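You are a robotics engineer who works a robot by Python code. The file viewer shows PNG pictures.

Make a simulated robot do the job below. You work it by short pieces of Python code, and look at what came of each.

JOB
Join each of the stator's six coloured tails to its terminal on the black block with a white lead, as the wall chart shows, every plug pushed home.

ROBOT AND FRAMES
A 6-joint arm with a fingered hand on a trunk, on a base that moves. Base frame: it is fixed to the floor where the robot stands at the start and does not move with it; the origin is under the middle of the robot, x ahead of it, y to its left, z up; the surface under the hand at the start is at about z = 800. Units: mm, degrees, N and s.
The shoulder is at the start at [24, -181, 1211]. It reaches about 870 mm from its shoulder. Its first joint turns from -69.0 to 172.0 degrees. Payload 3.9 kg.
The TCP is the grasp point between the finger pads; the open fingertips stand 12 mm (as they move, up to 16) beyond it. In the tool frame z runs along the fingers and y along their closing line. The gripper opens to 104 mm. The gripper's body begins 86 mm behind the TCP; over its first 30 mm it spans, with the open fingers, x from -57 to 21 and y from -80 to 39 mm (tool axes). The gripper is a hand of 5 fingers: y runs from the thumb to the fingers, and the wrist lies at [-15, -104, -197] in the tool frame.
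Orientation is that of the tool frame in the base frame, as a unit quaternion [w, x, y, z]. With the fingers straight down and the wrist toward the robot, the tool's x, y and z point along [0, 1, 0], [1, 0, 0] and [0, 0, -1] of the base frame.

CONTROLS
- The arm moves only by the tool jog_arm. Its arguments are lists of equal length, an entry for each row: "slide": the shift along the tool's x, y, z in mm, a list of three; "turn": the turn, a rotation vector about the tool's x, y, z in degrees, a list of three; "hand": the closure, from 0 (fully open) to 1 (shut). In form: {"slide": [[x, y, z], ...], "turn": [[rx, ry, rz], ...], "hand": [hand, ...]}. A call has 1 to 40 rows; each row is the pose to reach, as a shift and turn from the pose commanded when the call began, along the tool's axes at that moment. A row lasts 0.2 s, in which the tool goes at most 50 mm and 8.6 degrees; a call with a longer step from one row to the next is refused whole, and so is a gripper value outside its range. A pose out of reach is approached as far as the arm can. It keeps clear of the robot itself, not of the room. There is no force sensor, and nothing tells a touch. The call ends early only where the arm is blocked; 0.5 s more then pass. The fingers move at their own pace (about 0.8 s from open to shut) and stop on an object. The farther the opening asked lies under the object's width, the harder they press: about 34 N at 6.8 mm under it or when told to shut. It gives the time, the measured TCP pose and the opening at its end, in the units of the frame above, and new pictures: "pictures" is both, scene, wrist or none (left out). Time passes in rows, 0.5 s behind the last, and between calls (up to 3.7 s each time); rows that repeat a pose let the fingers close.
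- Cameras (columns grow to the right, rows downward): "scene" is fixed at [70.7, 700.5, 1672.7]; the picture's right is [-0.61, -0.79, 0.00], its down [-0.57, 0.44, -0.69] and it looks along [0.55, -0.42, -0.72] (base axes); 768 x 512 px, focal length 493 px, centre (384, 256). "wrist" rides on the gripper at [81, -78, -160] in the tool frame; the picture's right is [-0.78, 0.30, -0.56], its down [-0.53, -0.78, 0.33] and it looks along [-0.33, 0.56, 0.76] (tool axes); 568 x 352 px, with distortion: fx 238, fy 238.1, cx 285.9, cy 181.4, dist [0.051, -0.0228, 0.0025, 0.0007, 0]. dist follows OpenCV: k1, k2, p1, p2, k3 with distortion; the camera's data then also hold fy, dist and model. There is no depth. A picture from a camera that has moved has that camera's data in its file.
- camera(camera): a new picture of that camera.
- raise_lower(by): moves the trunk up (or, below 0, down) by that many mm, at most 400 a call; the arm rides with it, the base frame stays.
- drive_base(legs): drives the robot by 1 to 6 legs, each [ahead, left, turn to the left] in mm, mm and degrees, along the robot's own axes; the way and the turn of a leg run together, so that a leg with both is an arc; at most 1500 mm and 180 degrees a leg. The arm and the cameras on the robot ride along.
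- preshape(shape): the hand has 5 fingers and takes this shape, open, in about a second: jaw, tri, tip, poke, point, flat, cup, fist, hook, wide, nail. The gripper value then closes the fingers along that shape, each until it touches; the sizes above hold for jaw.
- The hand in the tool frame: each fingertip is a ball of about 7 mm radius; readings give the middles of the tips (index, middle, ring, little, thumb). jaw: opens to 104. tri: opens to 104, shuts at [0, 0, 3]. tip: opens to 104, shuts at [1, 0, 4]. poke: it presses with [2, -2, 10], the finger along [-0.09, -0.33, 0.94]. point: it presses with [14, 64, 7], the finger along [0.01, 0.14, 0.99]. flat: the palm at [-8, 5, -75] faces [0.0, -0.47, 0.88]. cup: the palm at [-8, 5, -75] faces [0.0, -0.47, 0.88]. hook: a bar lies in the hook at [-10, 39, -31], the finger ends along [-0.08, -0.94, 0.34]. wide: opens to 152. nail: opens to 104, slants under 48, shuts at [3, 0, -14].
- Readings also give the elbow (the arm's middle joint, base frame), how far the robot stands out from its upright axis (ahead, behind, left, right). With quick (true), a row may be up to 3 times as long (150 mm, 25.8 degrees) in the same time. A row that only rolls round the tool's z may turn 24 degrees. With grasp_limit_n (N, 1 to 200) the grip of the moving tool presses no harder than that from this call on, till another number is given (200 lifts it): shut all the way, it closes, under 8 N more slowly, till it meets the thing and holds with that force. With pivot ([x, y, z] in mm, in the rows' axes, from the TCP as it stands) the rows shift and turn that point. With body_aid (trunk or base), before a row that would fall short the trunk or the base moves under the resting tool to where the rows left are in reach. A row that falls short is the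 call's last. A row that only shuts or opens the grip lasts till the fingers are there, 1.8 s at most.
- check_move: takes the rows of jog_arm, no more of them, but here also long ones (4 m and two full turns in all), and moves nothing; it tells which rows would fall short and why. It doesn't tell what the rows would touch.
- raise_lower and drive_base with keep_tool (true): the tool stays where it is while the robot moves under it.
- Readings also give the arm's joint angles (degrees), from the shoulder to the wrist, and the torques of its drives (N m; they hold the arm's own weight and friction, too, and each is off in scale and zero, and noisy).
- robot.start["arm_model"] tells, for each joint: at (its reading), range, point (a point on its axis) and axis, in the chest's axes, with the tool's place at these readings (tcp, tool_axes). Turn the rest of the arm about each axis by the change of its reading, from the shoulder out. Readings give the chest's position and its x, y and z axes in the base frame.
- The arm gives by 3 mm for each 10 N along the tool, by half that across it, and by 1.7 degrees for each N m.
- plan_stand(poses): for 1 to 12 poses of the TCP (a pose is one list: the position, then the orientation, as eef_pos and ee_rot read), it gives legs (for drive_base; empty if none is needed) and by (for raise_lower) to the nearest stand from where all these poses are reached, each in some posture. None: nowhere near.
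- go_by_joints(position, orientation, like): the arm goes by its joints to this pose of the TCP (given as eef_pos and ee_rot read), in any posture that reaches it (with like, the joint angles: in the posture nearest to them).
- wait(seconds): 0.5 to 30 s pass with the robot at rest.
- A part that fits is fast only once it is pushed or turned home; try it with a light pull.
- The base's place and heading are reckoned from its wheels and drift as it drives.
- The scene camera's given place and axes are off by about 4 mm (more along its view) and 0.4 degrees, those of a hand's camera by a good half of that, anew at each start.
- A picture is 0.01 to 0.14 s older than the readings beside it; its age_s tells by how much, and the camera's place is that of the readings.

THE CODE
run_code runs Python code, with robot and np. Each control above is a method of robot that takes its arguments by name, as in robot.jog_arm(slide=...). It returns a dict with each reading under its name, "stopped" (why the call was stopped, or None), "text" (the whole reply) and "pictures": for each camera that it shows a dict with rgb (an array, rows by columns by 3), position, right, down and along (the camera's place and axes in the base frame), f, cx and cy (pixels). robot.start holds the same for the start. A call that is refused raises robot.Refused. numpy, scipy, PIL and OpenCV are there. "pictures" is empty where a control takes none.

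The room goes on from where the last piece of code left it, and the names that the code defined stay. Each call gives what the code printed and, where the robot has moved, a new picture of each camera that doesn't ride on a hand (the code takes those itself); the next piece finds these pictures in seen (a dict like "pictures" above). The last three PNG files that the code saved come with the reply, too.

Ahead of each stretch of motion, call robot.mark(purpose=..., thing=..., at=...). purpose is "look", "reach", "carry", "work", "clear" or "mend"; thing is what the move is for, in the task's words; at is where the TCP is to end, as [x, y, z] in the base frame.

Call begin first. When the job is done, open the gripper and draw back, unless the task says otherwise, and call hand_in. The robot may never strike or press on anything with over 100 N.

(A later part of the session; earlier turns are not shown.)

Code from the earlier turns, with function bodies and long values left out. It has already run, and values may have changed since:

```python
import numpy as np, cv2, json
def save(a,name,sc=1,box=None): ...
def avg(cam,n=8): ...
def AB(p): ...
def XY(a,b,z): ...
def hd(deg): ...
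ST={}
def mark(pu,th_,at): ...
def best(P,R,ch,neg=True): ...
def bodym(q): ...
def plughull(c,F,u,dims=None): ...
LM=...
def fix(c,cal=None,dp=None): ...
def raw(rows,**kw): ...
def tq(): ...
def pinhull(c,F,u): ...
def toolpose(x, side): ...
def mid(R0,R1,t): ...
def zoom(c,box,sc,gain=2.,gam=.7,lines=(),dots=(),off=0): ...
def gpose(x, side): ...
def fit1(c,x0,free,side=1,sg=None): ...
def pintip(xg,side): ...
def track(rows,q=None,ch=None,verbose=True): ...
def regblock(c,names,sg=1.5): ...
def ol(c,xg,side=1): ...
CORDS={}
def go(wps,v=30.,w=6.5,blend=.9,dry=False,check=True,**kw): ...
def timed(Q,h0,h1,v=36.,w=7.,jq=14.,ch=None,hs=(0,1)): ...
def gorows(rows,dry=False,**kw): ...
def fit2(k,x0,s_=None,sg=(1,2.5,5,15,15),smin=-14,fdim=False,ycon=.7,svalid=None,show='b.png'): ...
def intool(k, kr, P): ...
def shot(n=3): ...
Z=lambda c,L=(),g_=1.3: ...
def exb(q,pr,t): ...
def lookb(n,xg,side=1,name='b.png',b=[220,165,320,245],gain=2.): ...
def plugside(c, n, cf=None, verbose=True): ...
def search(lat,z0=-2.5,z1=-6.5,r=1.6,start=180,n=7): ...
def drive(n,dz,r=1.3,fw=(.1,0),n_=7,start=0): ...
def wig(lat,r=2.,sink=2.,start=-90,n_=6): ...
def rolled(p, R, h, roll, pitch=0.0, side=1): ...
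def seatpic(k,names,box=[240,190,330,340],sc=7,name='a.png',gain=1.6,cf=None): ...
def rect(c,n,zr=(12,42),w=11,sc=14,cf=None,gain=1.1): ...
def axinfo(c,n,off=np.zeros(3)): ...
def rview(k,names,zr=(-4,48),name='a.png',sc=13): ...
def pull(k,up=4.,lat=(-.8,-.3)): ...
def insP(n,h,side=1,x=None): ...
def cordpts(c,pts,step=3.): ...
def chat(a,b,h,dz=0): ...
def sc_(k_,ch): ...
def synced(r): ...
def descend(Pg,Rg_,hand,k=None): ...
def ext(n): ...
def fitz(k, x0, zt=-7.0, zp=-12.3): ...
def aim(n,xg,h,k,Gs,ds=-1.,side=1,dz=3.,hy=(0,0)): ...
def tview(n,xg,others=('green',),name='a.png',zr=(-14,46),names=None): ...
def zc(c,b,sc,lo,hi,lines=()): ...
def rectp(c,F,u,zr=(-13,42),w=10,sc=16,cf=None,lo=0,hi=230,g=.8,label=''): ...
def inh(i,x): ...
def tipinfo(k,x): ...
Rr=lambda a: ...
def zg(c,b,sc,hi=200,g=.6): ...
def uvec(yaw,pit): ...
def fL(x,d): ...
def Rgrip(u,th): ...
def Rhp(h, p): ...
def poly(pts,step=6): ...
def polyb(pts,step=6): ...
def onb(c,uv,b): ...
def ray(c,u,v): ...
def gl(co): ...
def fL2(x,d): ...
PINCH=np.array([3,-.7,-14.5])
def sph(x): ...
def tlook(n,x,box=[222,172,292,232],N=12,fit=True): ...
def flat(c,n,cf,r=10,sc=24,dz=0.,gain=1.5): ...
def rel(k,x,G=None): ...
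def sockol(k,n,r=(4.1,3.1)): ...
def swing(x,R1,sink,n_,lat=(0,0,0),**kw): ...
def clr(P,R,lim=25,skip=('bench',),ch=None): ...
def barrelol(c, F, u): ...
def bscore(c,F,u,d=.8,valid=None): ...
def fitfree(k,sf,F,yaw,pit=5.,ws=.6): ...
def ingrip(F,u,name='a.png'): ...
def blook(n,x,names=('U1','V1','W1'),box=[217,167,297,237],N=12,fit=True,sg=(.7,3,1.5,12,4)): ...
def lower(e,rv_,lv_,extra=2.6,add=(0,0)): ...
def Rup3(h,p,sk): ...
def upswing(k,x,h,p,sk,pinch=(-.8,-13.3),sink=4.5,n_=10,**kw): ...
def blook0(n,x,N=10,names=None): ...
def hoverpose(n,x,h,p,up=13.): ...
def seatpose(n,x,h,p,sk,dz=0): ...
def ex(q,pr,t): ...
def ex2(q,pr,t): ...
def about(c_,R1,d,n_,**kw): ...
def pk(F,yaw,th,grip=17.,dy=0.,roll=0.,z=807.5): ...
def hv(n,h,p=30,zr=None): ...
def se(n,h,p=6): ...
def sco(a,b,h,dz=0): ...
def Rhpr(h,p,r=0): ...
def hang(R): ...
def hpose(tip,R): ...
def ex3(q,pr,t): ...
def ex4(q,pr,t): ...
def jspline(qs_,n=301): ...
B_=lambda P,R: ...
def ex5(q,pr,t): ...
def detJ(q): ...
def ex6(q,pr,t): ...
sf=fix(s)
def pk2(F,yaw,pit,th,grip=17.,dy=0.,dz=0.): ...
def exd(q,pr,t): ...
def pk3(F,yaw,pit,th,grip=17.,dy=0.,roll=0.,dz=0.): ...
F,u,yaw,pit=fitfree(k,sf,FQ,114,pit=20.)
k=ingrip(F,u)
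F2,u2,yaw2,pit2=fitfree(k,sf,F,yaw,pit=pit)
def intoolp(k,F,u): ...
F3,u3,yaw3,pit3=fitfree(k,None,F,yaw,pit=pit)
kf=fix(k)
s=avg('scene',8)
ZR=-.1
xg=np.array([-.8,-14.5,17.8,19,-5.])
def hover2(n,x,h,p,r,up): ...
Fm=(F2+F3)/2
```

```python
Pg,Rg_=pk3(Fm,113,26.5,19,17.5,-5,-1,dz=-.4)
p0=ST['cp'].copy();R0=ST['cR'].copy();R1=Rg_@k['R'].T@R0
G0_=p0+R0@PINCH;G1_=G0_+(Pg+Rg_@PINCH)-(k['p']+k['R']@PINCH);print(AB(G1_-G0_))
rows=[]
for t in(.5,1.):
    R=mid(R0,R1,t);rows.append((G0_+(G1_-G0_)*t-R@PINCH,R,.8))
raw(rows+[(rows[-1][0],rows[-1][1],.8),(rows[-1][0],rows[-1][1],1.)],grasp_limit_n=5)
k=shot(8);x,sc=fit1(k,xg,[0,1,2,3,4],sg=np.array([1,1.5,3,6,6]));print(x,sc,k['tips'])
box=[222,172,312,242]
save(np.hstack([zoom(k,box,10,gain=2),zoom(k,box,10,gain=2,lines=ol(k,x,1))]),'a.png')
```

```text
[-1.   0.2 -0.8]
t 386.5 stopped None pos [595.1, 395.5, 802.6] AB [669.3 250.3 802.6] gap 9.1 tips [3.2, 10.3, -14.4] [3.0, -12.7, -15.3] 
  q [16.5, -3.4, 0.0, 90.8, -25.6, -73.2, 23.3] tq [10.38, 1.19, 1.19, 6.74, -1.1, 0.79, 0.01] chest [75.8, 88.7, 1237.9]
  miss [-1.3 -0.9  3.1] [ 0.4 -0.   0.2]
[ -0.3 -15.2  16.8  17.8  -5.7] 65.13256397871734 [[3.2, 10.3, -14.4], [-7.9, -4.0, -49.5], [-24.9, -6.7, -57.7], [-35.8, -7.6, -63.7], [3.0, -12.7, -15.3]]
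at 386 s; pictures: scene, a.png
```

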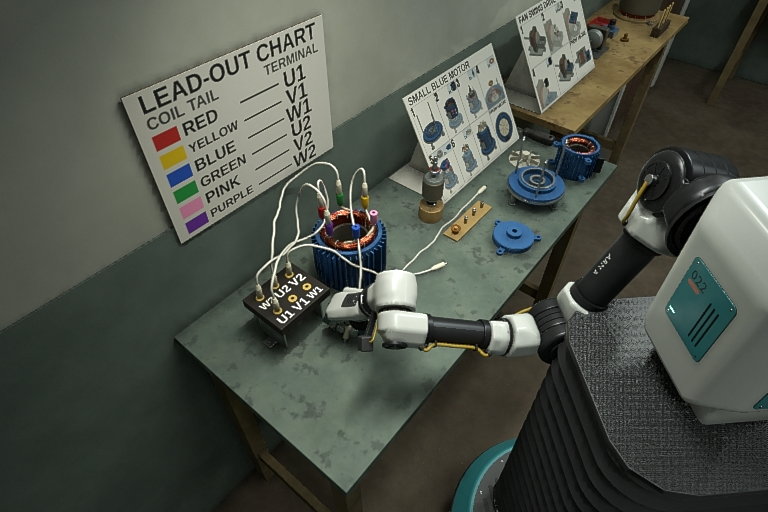

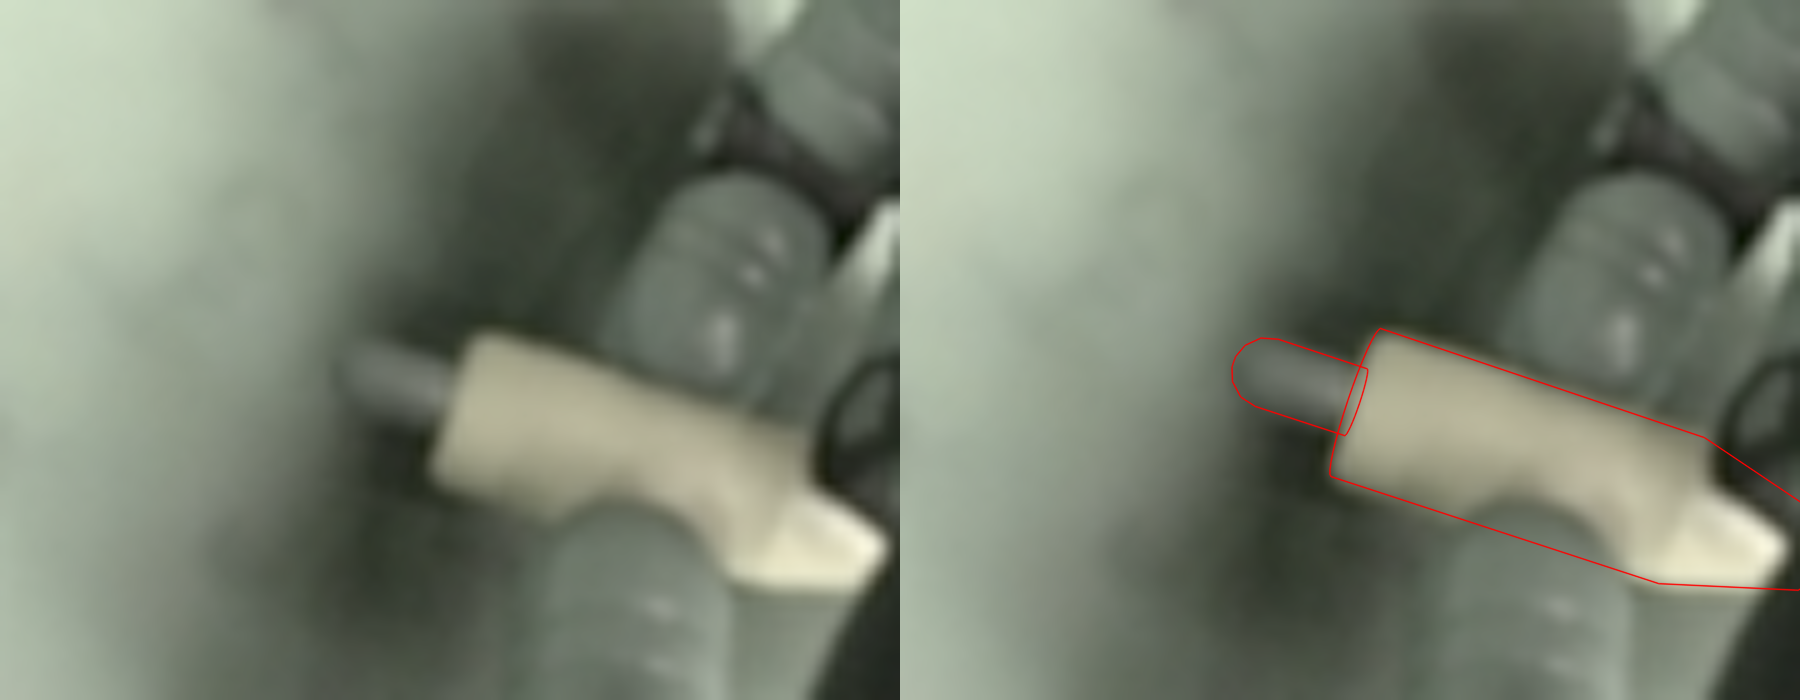

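```python
xg=x.copy();p1=ST['cp'].copy();R0=ST['cR'].copy()
lift=[(p1,R0,1.)]+[(p1+XY(-2.2*i,-.5*i,8.*i),R0,1.) for i in range(1,3)];Ql,ok=track(lift)
PHi,RHi=XY(700,305,1075),Rhpr(22,42,8)
vias=[Ql[-1],B_(XY(655,248,890),mid(R0,RHi,.25)),B_(XY(672,275,990),mid(R0,RHi,.65)),B_(PHi,RHi)]
print([None if v is None else v.round().tolist() for v in vias])
Q=jspline(vias);rows=timed(Q,1.,1.,v=28,w=7)
Qa=gorows(lift+rows,dry=True)
Ytop=XY(792,46,1022)
for (p,R,h),q in list(zip(lift+rows,Qa))[::2]:
    tl=p+R@(toolpose(gpose(xg,1),1)[0]-36.7*toolpose(gpose(xg,1),1)[1]);print(AB(p).round(),q.round(),round(np.linalg.norm(tl-Ytop)),round(bodym(q),1))
```

```text
rows 3 err 0 maxstep 1.6 margin 19.0 body 3.7 2 min|q6| 73.0 minq4 89.0 end [ 17.3  -4.   92.3 -26.1 -75.6  22.4]
[[17.0, -4.0, 92.0, -26.0, -76.0, 22.0], [14.0, -6.0, 109.0, -22.0, -76.0, -5.0], [20.0, 1.0, 121.0, 1.0, -81.0, -39.0], [31.0, 16.0, 120.0, 31.0, -85.0, -60.0]]
rows 19 err 0 maxstep 8.0 margin 17.0 body 0.8 6 min|q6| 73.0 minq4 89.0 end [ 30.7  16.1 119.7  31.2 -84.9 -59.9]
  near: {'bench': (3, 'itip', 0), 'block': (10, 'cprox', 0), 'cord L6': (5, 'cDIP', 0)}
every row is in reach
fingertips at the last pose, as now bent (base frame): [[596.0, 456.0, 1085.0], [588.0, 431.0, 1115.0], [595.0, 430.0, 1133.0], [598.0, 429.0, 1146.0], [606.0, 435.0, 1084.0]]
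[671. 251. 800.] [ 17.  -3.  89. -26. -73.  24.] 301 4.2
[666. 250. 816.] [ 17.  -4.  92. -26. -76.  22.] 291 3.7
[662. 250. 834.] [ 16.  -5.  97. -26. -75.  16.] 283 2.5
[655. 248. 877.] [ 14.  -6. 107. -23. -76.   0.] 263 0.8
[657. 251. 918.] [ 15.  -5. 114. -17. -77. -15.] 251 1.7
[663. 261. 955.] [ 17.  -3. 118.  -9. -79. -28.] 249 4.7
[672. 275. 990.] [ 20.   1. 121.   1. -81. -39.] 255 9.2
[ 683.  290. 1025.] [ 24.   6. 121.  12. -82. -49.] 267 15.7
[ 696.  302. 1060.] [ 29.  13. 120.  25. -84. -57.] 280 23.9
[ 700.  305. 1075.] [ 31.  16. 120.  31. -85. -60.] 285 27.5
at 386 s; pictures: scene
```

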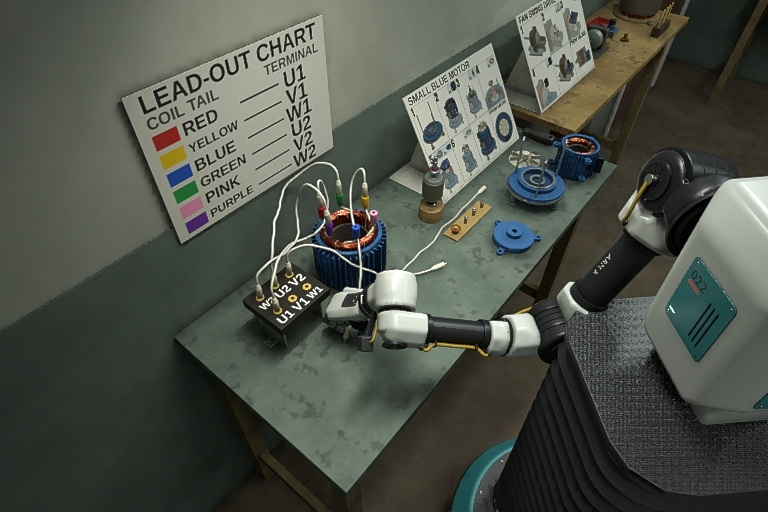

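```python
mark('carry','free plug of the yellow lead to V1',hover2('V1',xg,32,29,-5,14)[0])
gorows(lift+rows,grasp_limit_n=15)
s=avg('scene',3);save(zoom(s,[240,140,440,340],7,gain=1.3),'b.png')
k=shot(4);x,sc=fit1(k,xg,[0,1,2,3,4],sg=np.array([1,1.5,3,8,6]));print(x,sc,k['tips'])
save(np.hstack([zoom(k,box,10,gain=2),zoom(k,box,10,gain=2,lines=ol(k,x,1))]),'a.png')
save(zoom(k,[0,0,568,352],2.8,gain=1.5),'c.png')
```

```text
rows 19 err 0 maxstep 8.0 margin 17.0 body 0.8 6 min|q6| 73.0 minq4 89.0 end [ 30.7  16.1 119.7  31.2 -84.9 -59.9]
  near: {'bench': (3, 'itip', 0), 'block': (10, 'cprox', 0), 'cord L6': (5, 'cDIP', 0)}
t 390.7 stopped None pos [612.0, 453.7, 1075.8] AB [ 698.9  303.2 1075.8] gap 5.5 tips [6.8, 9.3, -14.0] [5.7, -10.8, -14.8] 
  q [30.3, 16.4, 0.0, 120.8, 31.2, -85.2, -59.5] tq [12.25, 5.38, 0.52, 4.78, -0.11, 1.29, 0.02] chest [75.1, 89.5, 1239.1]
  miss [-0.7 -1.9  0.5] [-0.  -0.3 -0. ]
[ -0.8 -13.7  18.9   3.4  -3.6] 42.53405442316254 [[6.8, 9.3, -14.0], [-8.4, -2.0, -59.1], [-25.2, -4.9, -64.3], [-36.6, -5.5, -69.8], [5.7, -10.8, -14.8]]
at 391 s; pictures: scene, b.png, a.png, c.png
```

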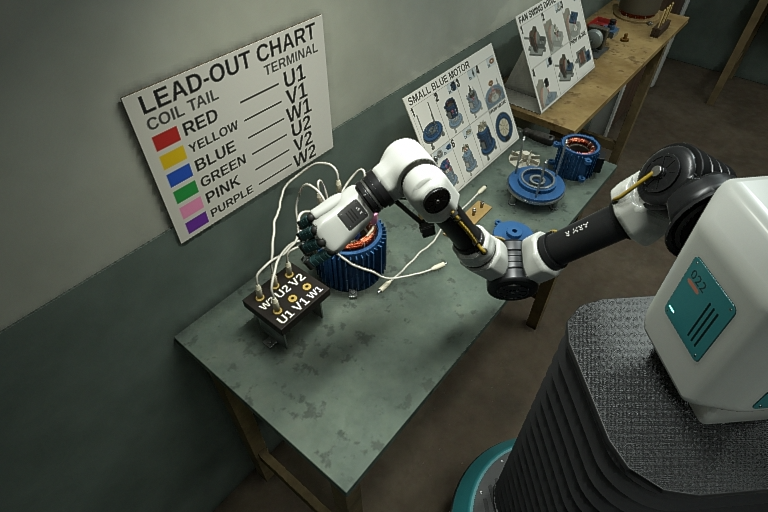

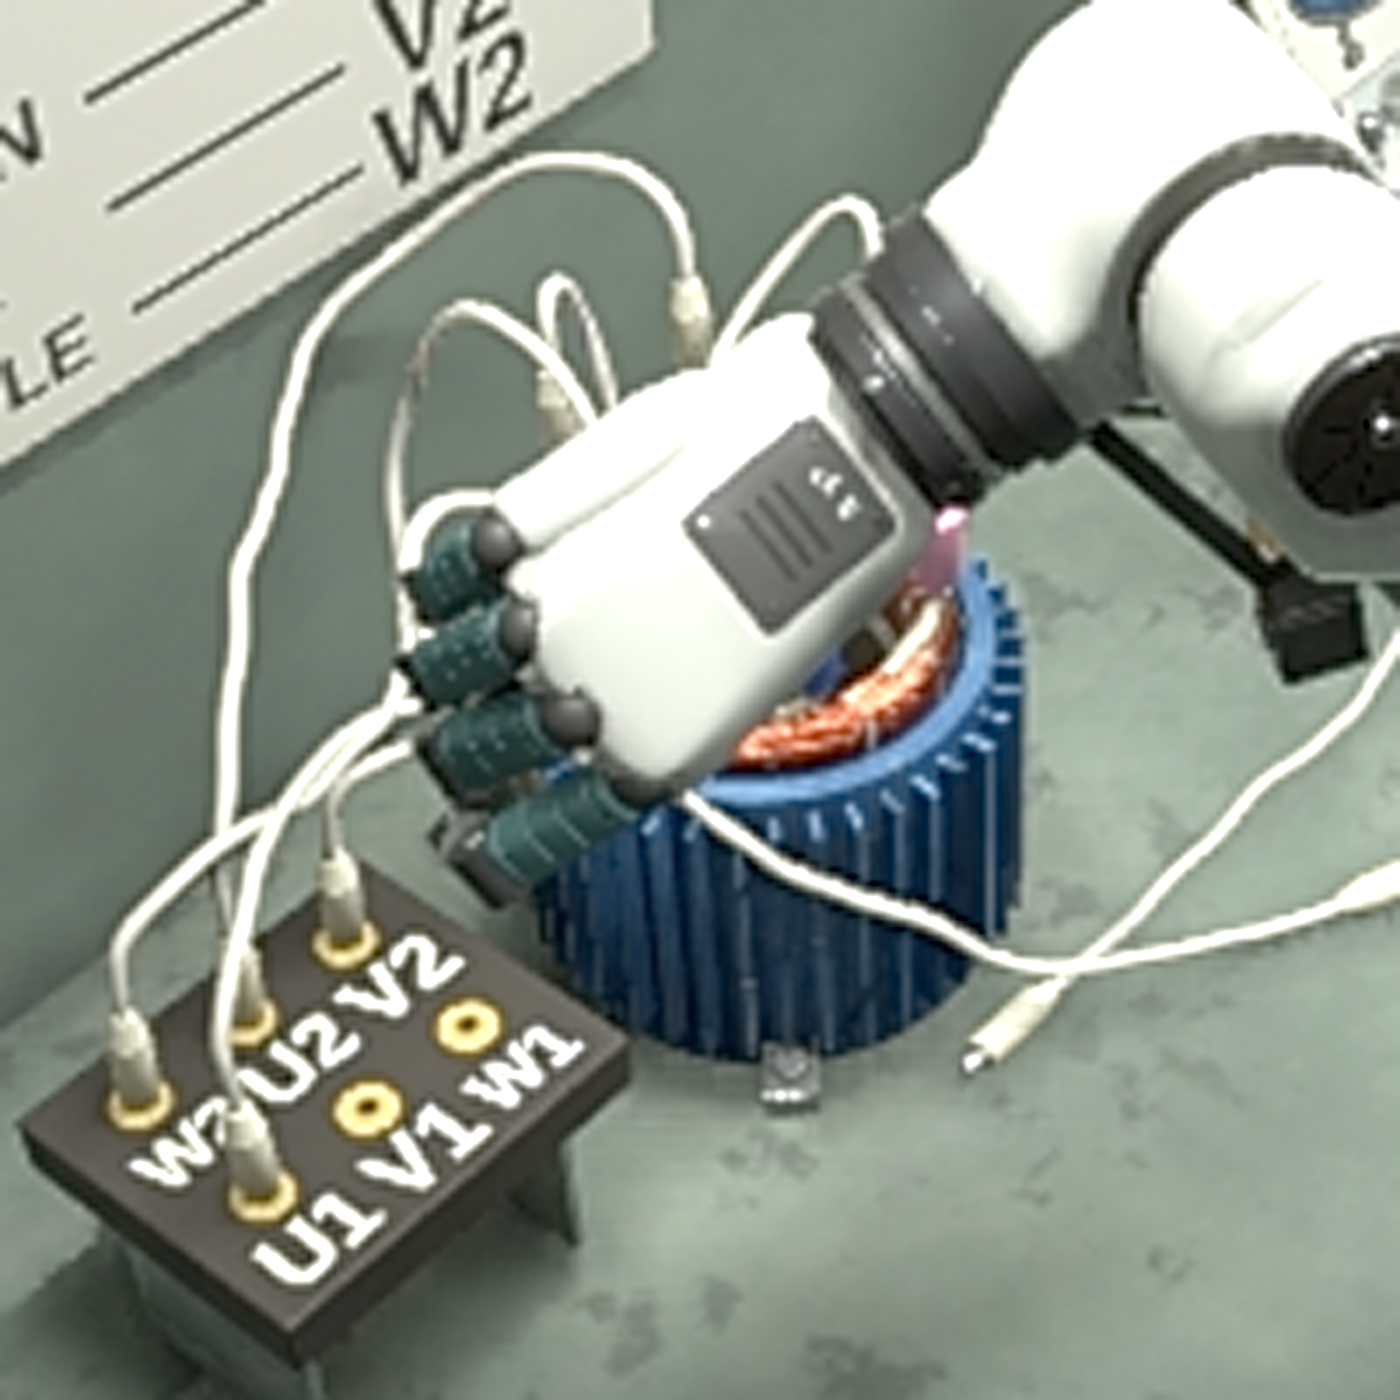

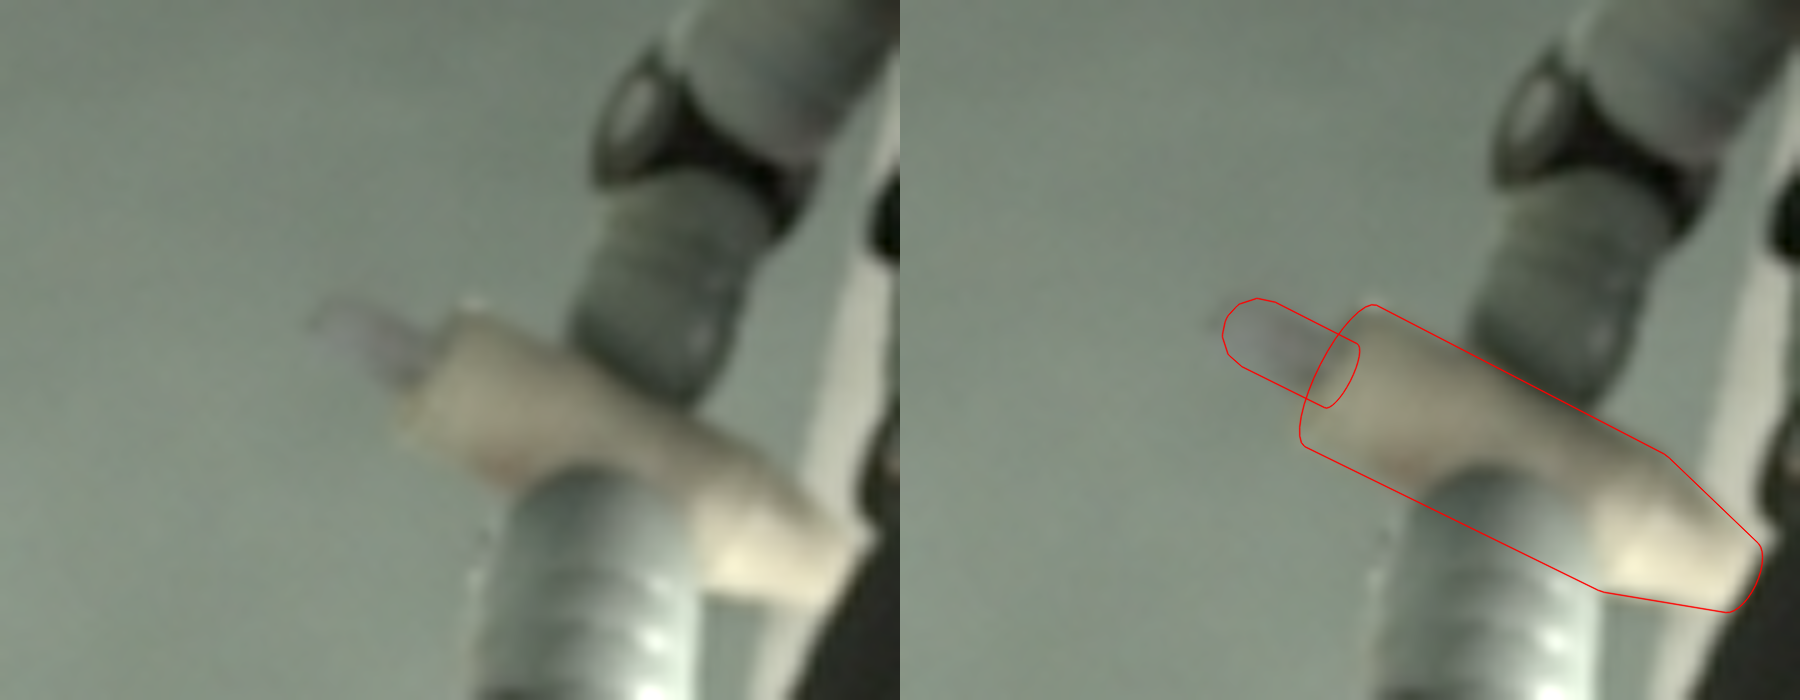

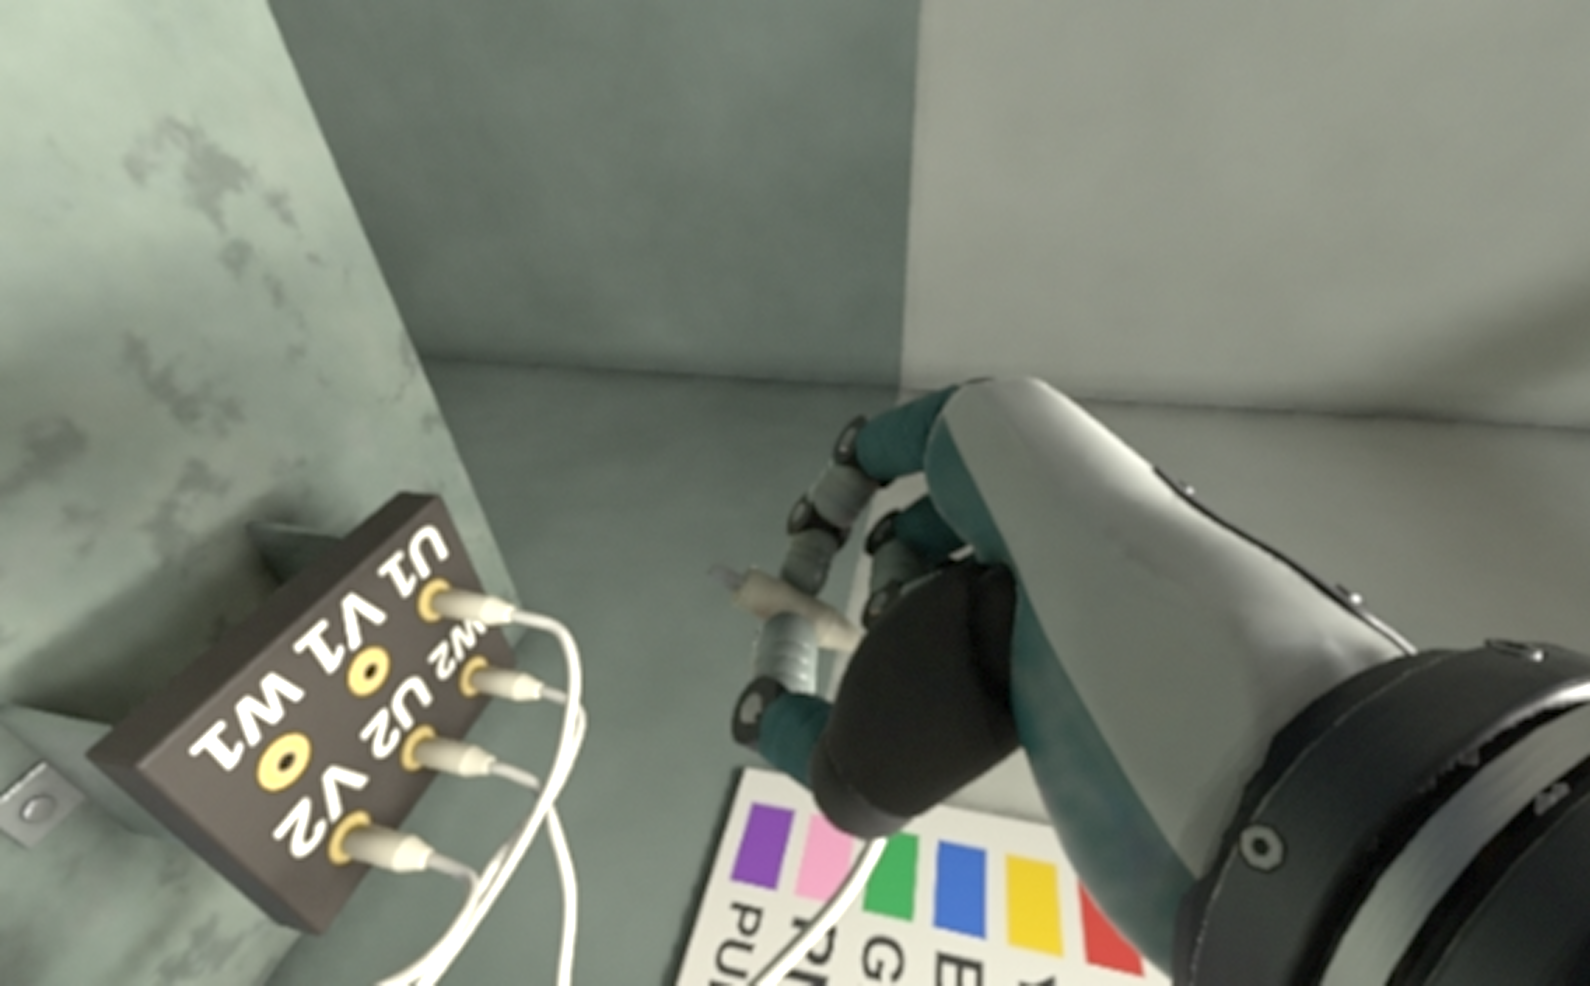

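```python
y=fit2(k,x,show=None);xg=(x+y[:5])/2;print(xg)
d=regblock(k,['V1','W1'],sg=4)
for h in(30,34):
  for p,r in((21,-3),(24,-5)):
    print(h,p,r,clr(*hover2('V1',xg,h,p,r,-1),lim=14),clr(*hover2('V1',xg,h,p,r,20),lim=14))
print(clr(*seatpose('V1',xg,30,10,-3),lim=14),clr(*seatpose('V1',xg,28,12,-3),lim=14))
```

```text
fit [-0.62, -13.3, 18.8, 50.37, 16.97, 0.0, 0.0, -0.0, 5.75, 9.6, 2.6] sd [0.6, 1.3, 1.2, 5.0, 2.0] cost 25.3 tip [20.3  7.7  7.6]
[ -0.7 -13.5  18.8  26.9   6.7]
camera shift (a,b,z) [1.84, -5.67, 0.49] corr 0.975 ['V1', 'W1']
30 21 -3 (37, {'plug U1': (12, 'iDIP')}) (39, {'plug U1': (12, 'iDIP'), 'cord L1': (14, 'iDIP')})
30 24 -5 (42, {'plug U1': (11, 'iDIP')}) (44, {'plug U1': (11, 'iDIP'), 'cord L1': (13, 'iDIP')})
34 21 -3 (39, {'blue': (9, 'wrist'), 'plug U1': (14, 'iDIP')}) (41, {'plug U1': (14, 'iDIP')})
34 24 -5 (44, {'blue': (11, 'wrist'), 'plug U1': (13, 'iDIP')}) (46, {'plug U1': (13, 'iDIP')})
(21, {'block': (7, 'tIP'), 'stator': (11, 'wrist'), 'plug U1': (14, 'iDIP')}) (22, {'block': (8, 'tIP'), 'plug U1': (12, 'iDIP')})
at 391 s; pictures: none, as the robot has not moved
```

```python
xg=x.copy();xg[3]=5;OFF=XY(.5,4.5,-.8)
for h in(30,33):
  for p,r in((21,-3),(24,-5)):
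    print(h,p,r,clr(*hover2('V1',xg,h,p,r,-1),lim=14),clr(*hover2('V1',xg,h,p,r,20),lim=14))
print(clr(*seatpose('V1',xg,30,10,-3),lim=14),clr(*seatpose('V1',xg,28,12,-3),lim=14))
Pv,Rv=hover2('V1',xg,32,23,-4,24);Pv=Pv-14*hd(32)
CL6=CORDS.pop('L6')
rows,Q=go([(XY(702,285,1010)+OFF,mid(ST['cR'],Rv,.7),1.),(Pv-22*hd(32)+[0,0,14]+OFF,Rv,1.,22),(Pv+OFF,Rv,1.,14)],v=26,dry=True)
print(AB(Pv),np.round(Q[::2]))
```

```text
30 21 -3 (38, {'blue': (14, 'wrist'), 'plug U1': (0, 'iDIP'), 'cord L1': (8, 'iDIP')}) (40, {'plug U1': (0, 'iDIP'), 'cord L1': (3, 'iDIP')})
30 24 -5 (43, {'plug U1': (0, 'iDIP'), 'cord L1': (7, 'cDIP')}) (45, {'plug U1': (0, 'iDIP'), 'cord L1': (2, 'iDIP')})
33 21 -3 (39, {'blue': (6, 'wrist'), 'plug U1': (2, 'iDIP'), 'cord L1': (10, 'iDIP')}) (41, {'plug U1': (2, 'iDIP'), 'cord L1': (5, 'iDIP')})
33 24 -5 (44, {'blue': (9, 'wrist'), 'plug U1': (1, 'iDIP'), 'cord L1': (8, 'cDIP')}) (46, {'plug U1': (1, 'iDIP'), 'cord L1': (4, 'iDIP')})
(22, {'block': (8, 'tIP'), 'stator': (9, 'wrist'), 'plug U1': (6, 'iDIP')}) (23, {'block': (8, 'tIP'), 'plug U1': (4, 'iDIP'), 'cord L1': (14, 'iDIP')})
rows 11 err 0 maxstep 7.2 margin 23.0 body 27.7 0 min|q6| 52.0 minq4 99.0 end [  20.7   23.7   98.5   53.5  -52.4 -105.8]
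  near: {'plug U1': (13, 'iDIP', 10), 'cord L1': (15, 'iDIP', 10)}
[767.9 310.8 948.4] [[  30.   17.  120.   32.  -84.  -60.]
 [  22.   21.  121.   36.  -73.  -69.]
 [  15.   25.  118.   43.  -61.  -83.]
 [  16.   26.  109.   49.  -55.  -96.]
 [  19.   24.  101.   53.  -53. -104.]
 [  21.   24.   99.   53.  -52. -106.]]
at 391 s; pictures: scene
```

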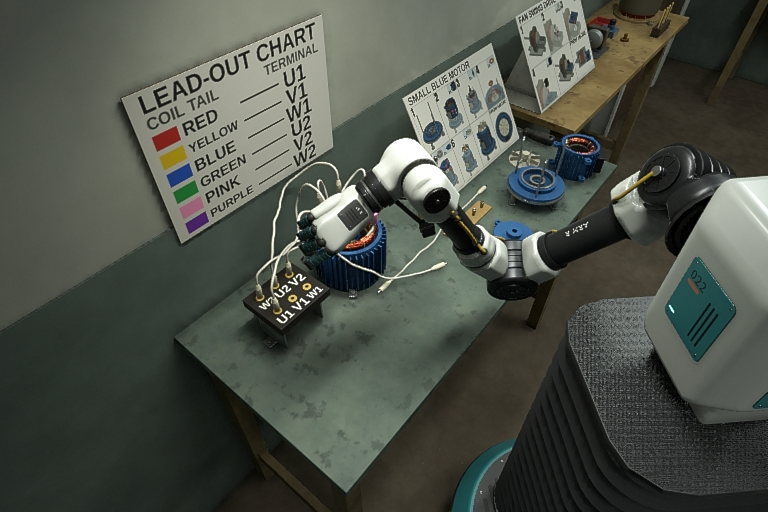

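```python
gorows(rows);ST['t0']=tq()
k,x=blook('V1',xg,names=('V1','W1'),box=[197,157,297,237],sg=(.7,3,1.5,12,4))
save(zoom(k,[0,0,568,352],2.8,gain=1.5),'c.png')
```

```text
rows 11 err 0 maxstep 7.2 margin 23.0 body 27.7 0 min|q6| 52.0 minq4 99.0 end [  20.7   23.7   98.5   53.5  -52.4 -105.8]
  near: {'cord W2': (24, 'tIP', 10), 'cord L1': (15, 'iDIP', 10), 'plug U1': (13, 'iDIP', 10), 'plug V2': (27, 'tIP', 10), 'cord V2': (29, 'tIP', 10)}
t 393.2 stopped None pos [676.0, 480.9, 949.1] AB [767.4 315.2 949.1] gap 5.5 tips [7.8, 7.7, -14.3] [5.7, -10.8, -14.8] 
  q [20.2, 23.8, 0.0, 100.1, 52.9, -52.8, -104.7] tq [11.58, 7.87, 0.57, 6.1, -0.09, 1.16, -0.01] chest [75.5, 89.4, 1239.1]
  miss [-1.  -0.3  1.5] [-0.1  0.   0.2]
camera shift (a,b,z) [3.38, -4.36, -0.39] corr 0.747 ['V1', 'W1']
# 157 axis at x=3 [ 3.  -3.2 -9.3] tips [7.8, 7.7, -14.3] [5.7, -10.8, -14.8] pinch h 49.1 rigid-cmd [-2.2 -0.7  1.1]
[ -0.9 -13.7  19.8   5.   -3.6]
tip-lip ray,left,z [-11.7   4.2  22.9] slope 0.23 | if on the lip: ray 220.6 left 9.7
at 393 s; pictures: scene, b.png, c.png
```

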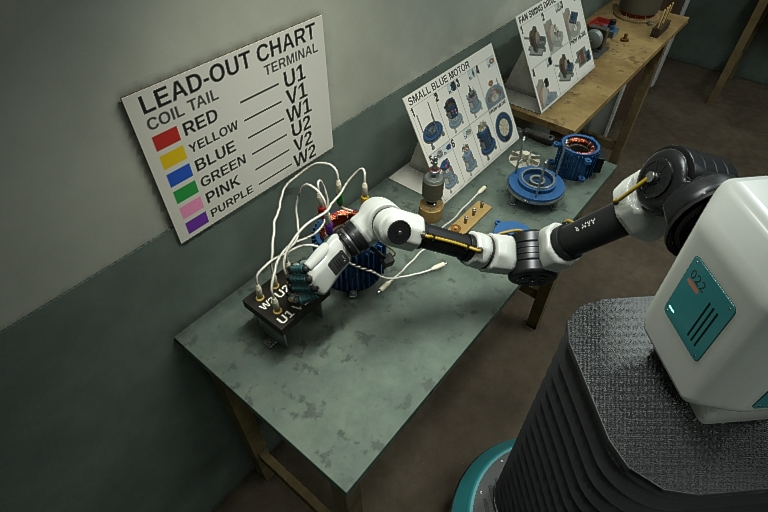

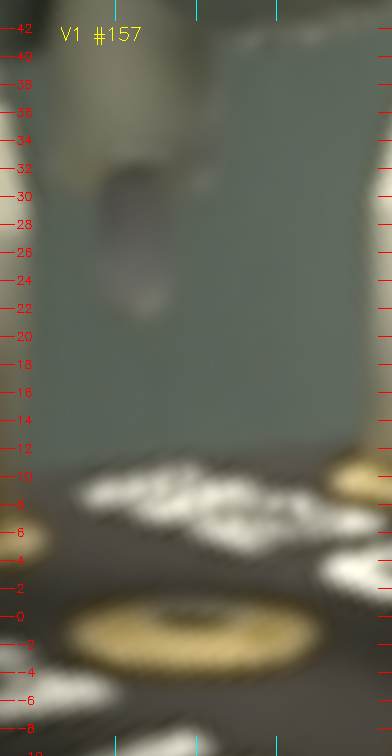

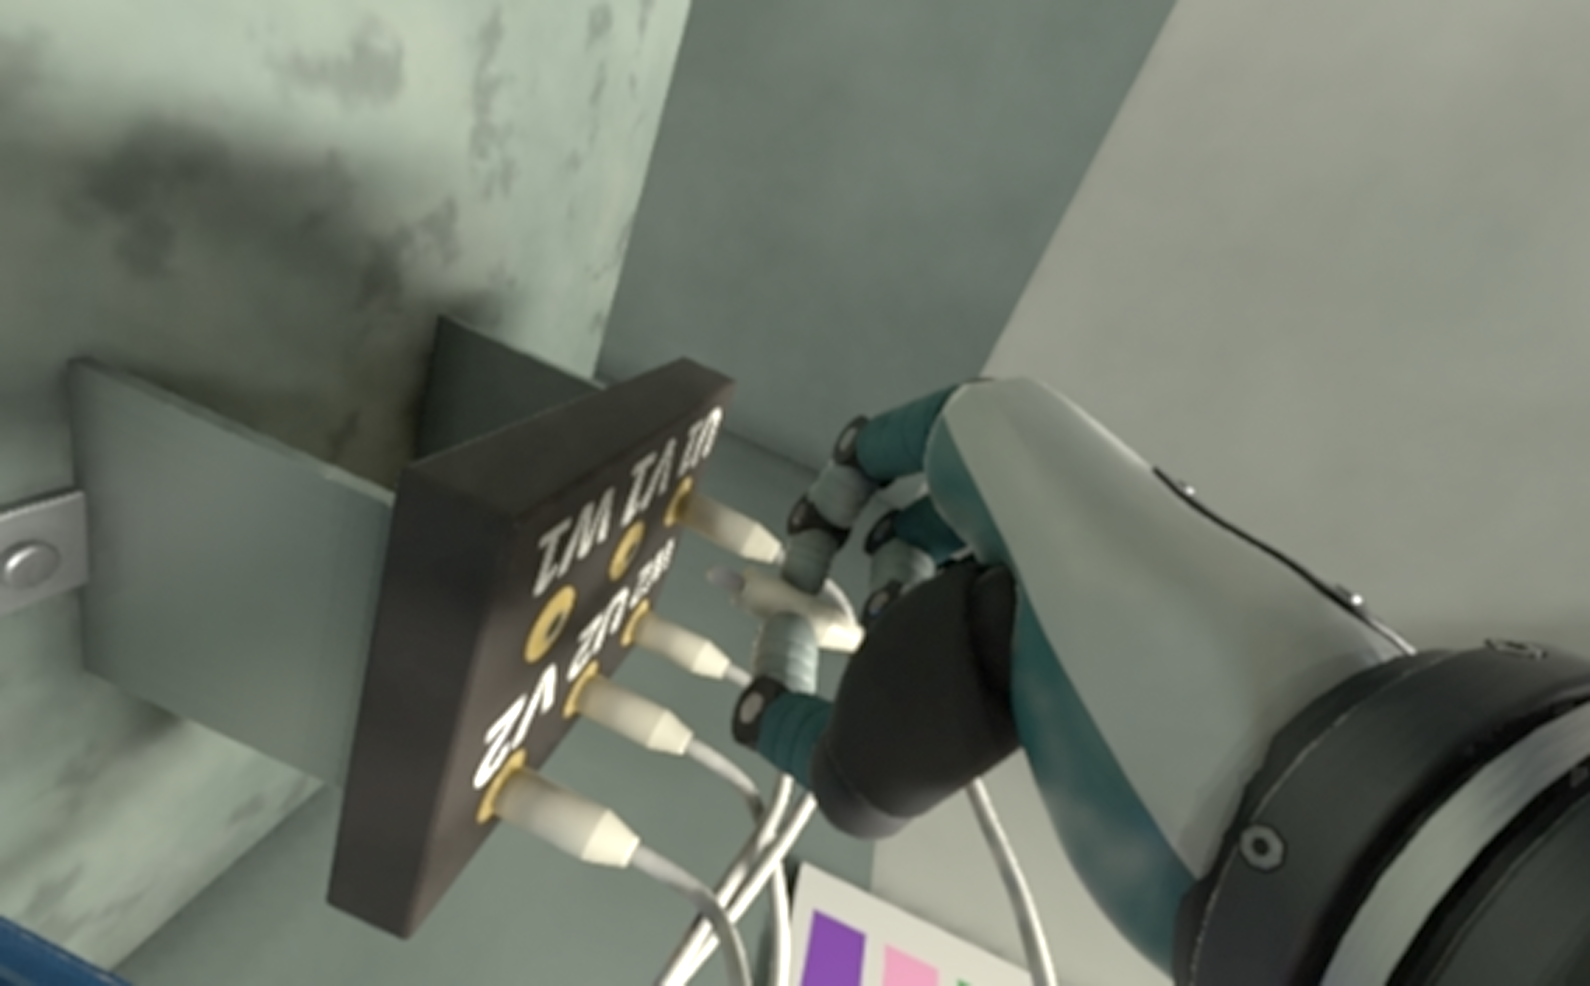

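```python
d=regblock(k,['V1','W1'],sg=6)
kr=fix(k,dp=np.r_[d,0,0,0])
save(np.hstack([rect(k,m,zr=(-6,40),w=12,sc=16,cf=kr,gain=1.4) for m in('U1','V1','W2','U2','V2')]),'b.png')
```

```text
camera shift (a,b,z) [2.13, -6.55, 0.25] corr 0.808 ['V1', 'W1']
at 393 s; pictures: b.png
```

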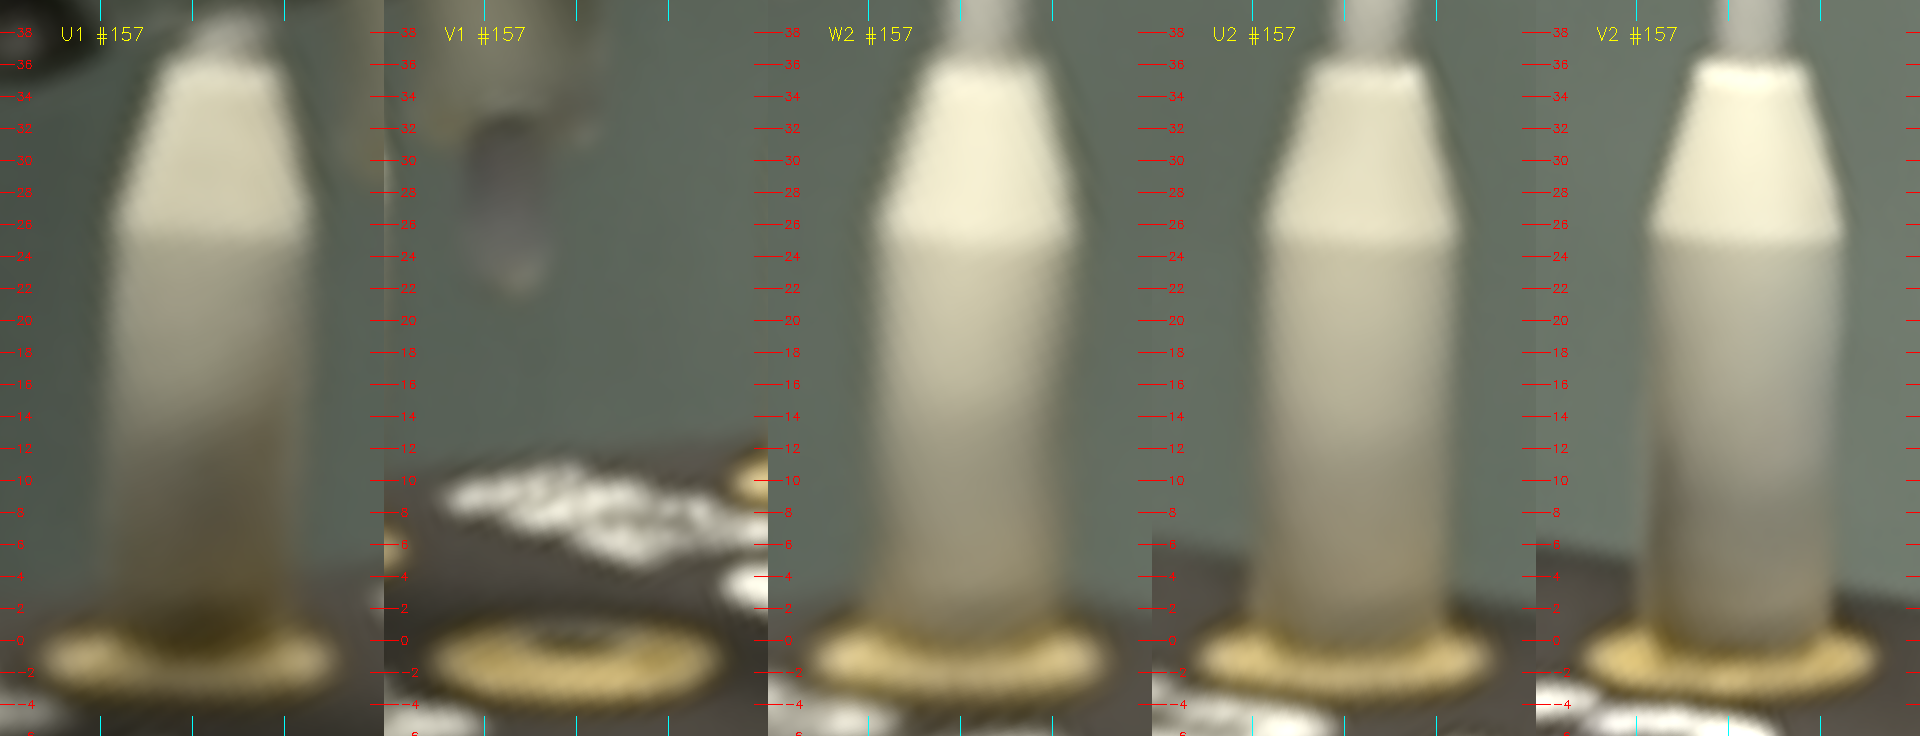

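```python
DB=XY(2.45,-6.0,.25);k['kr']=fix(k,dp=np.r_[DB,0,0,0]);k['Gs']=intool(k,k['kr'],LM['V1']);print(AB(k['Gs']-LM['V1']))
x1,sc=fit1(k,x,[0,1,2,3,4],sg=np.array([1,1.,3,8,6]));print(x1,sc);rel(k,x1)
y=fit2(k,x1,sg=(1,1.,3,5,5),show='b.png');rel(k,y[:5])
bx=[242,182,312,242]
save(np.hstack([zoom(k,bx,13,gain=2.4),zoom(k,bx,13,gain=2.4,lines=ol(k,y[:5],1))]),'a.png')
```

```text
[-2.5  6.  -0.2]
[ -0.9 -13.7  19.8   5.4  -3.4] 48.33202441303094
tip-lip ray,left,z [-13.3   4.1  23.4] slope 0.23 | if on the lip: ray 223.6 left 9.7
fit [0.03, -27.43, 27.52, 2.2, -17.71, 0.0, -0.0, 0.0, 5.75, 9.6, 2.6] sd [0.9, 2.2, 0.9, 3.8, 1.6] cost 42.2 tip [ 38.3 -11.3 -26.1]
tip-lip ray,left,z [-31.4   3.4  24.1] slope 0.23 | if on the lip: ray 196.5 left 8.3
at 393 s; pictures: b.png, a.png
```

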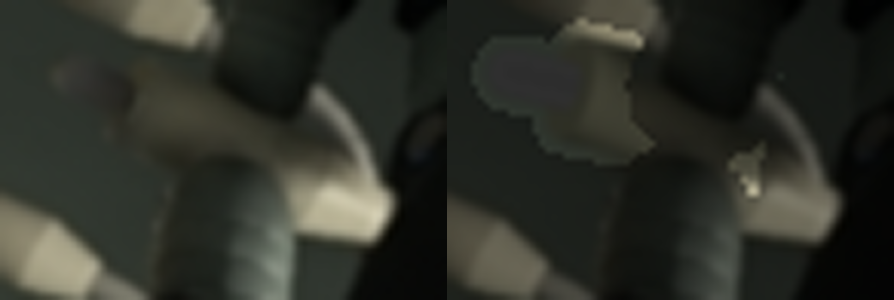

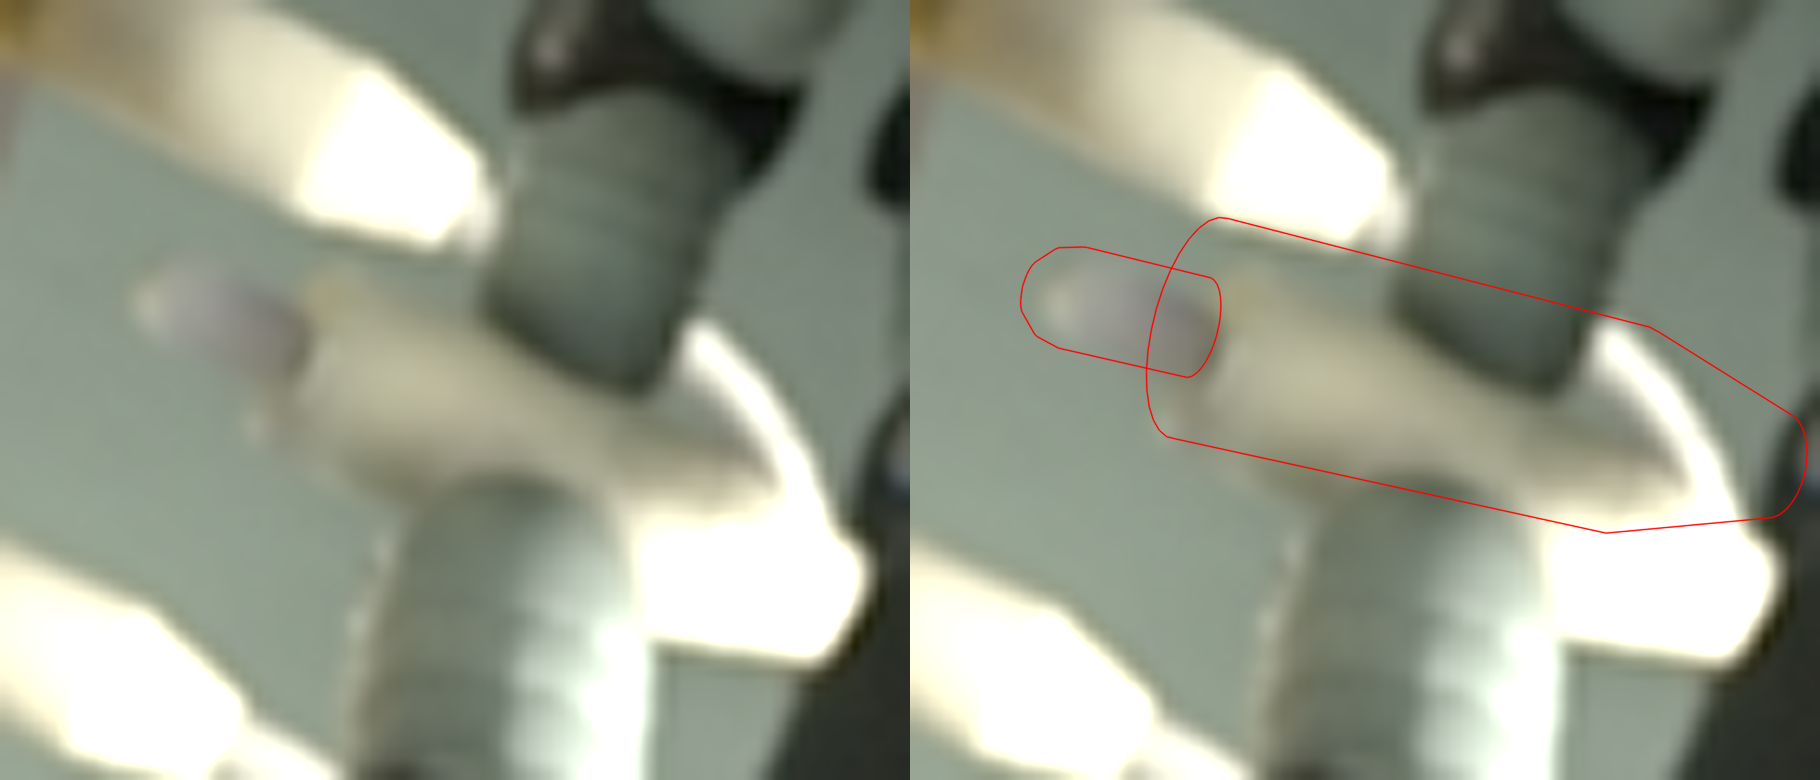

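```python
ims=[]
for pit in(-3,4,11):
    xx=x1.copy();xx[3]=pit;xx,sc=fit1(k,xx,[0,2,4],sg=np.array([1,1.,3,8,6]));print(xx,round(sc,2));rel(k,xx)
    ims.append(zoom(k,[247,195,314,237],14,gain=1.9,lines=ol(k,xx,1)))
ims.append(zoom(k,[247,195,314,237],14,gain=1.9))
save(np.vstack([np.hstack(ims[:2]),np.hstack(ims[2:])]),'a.png')
```

```text
[  0.6 -13.7  19.   -3.    1.4] 46.55
tip-lip ray,left,z [-14.8   8.9  25.3] slope 0.23 | if on the lip: ray 271.1 left 23.6
[ -0.9 -13.7  19.8   4.   -4. ] 48.14
tip-lip ray,left,z [-14.    4.1  23.7] slope 0.23 | if on the lip: ray 228.5 left 9.8
[ -0.9 -13.7  19.6  11.   -0.5] 48.17
tip-lip ray,left,z [-10.4   4.2  22.8] slope 0.23 | if on the lip: ray 216.8 left 9.6
at 393 s; pictures: a.png
```

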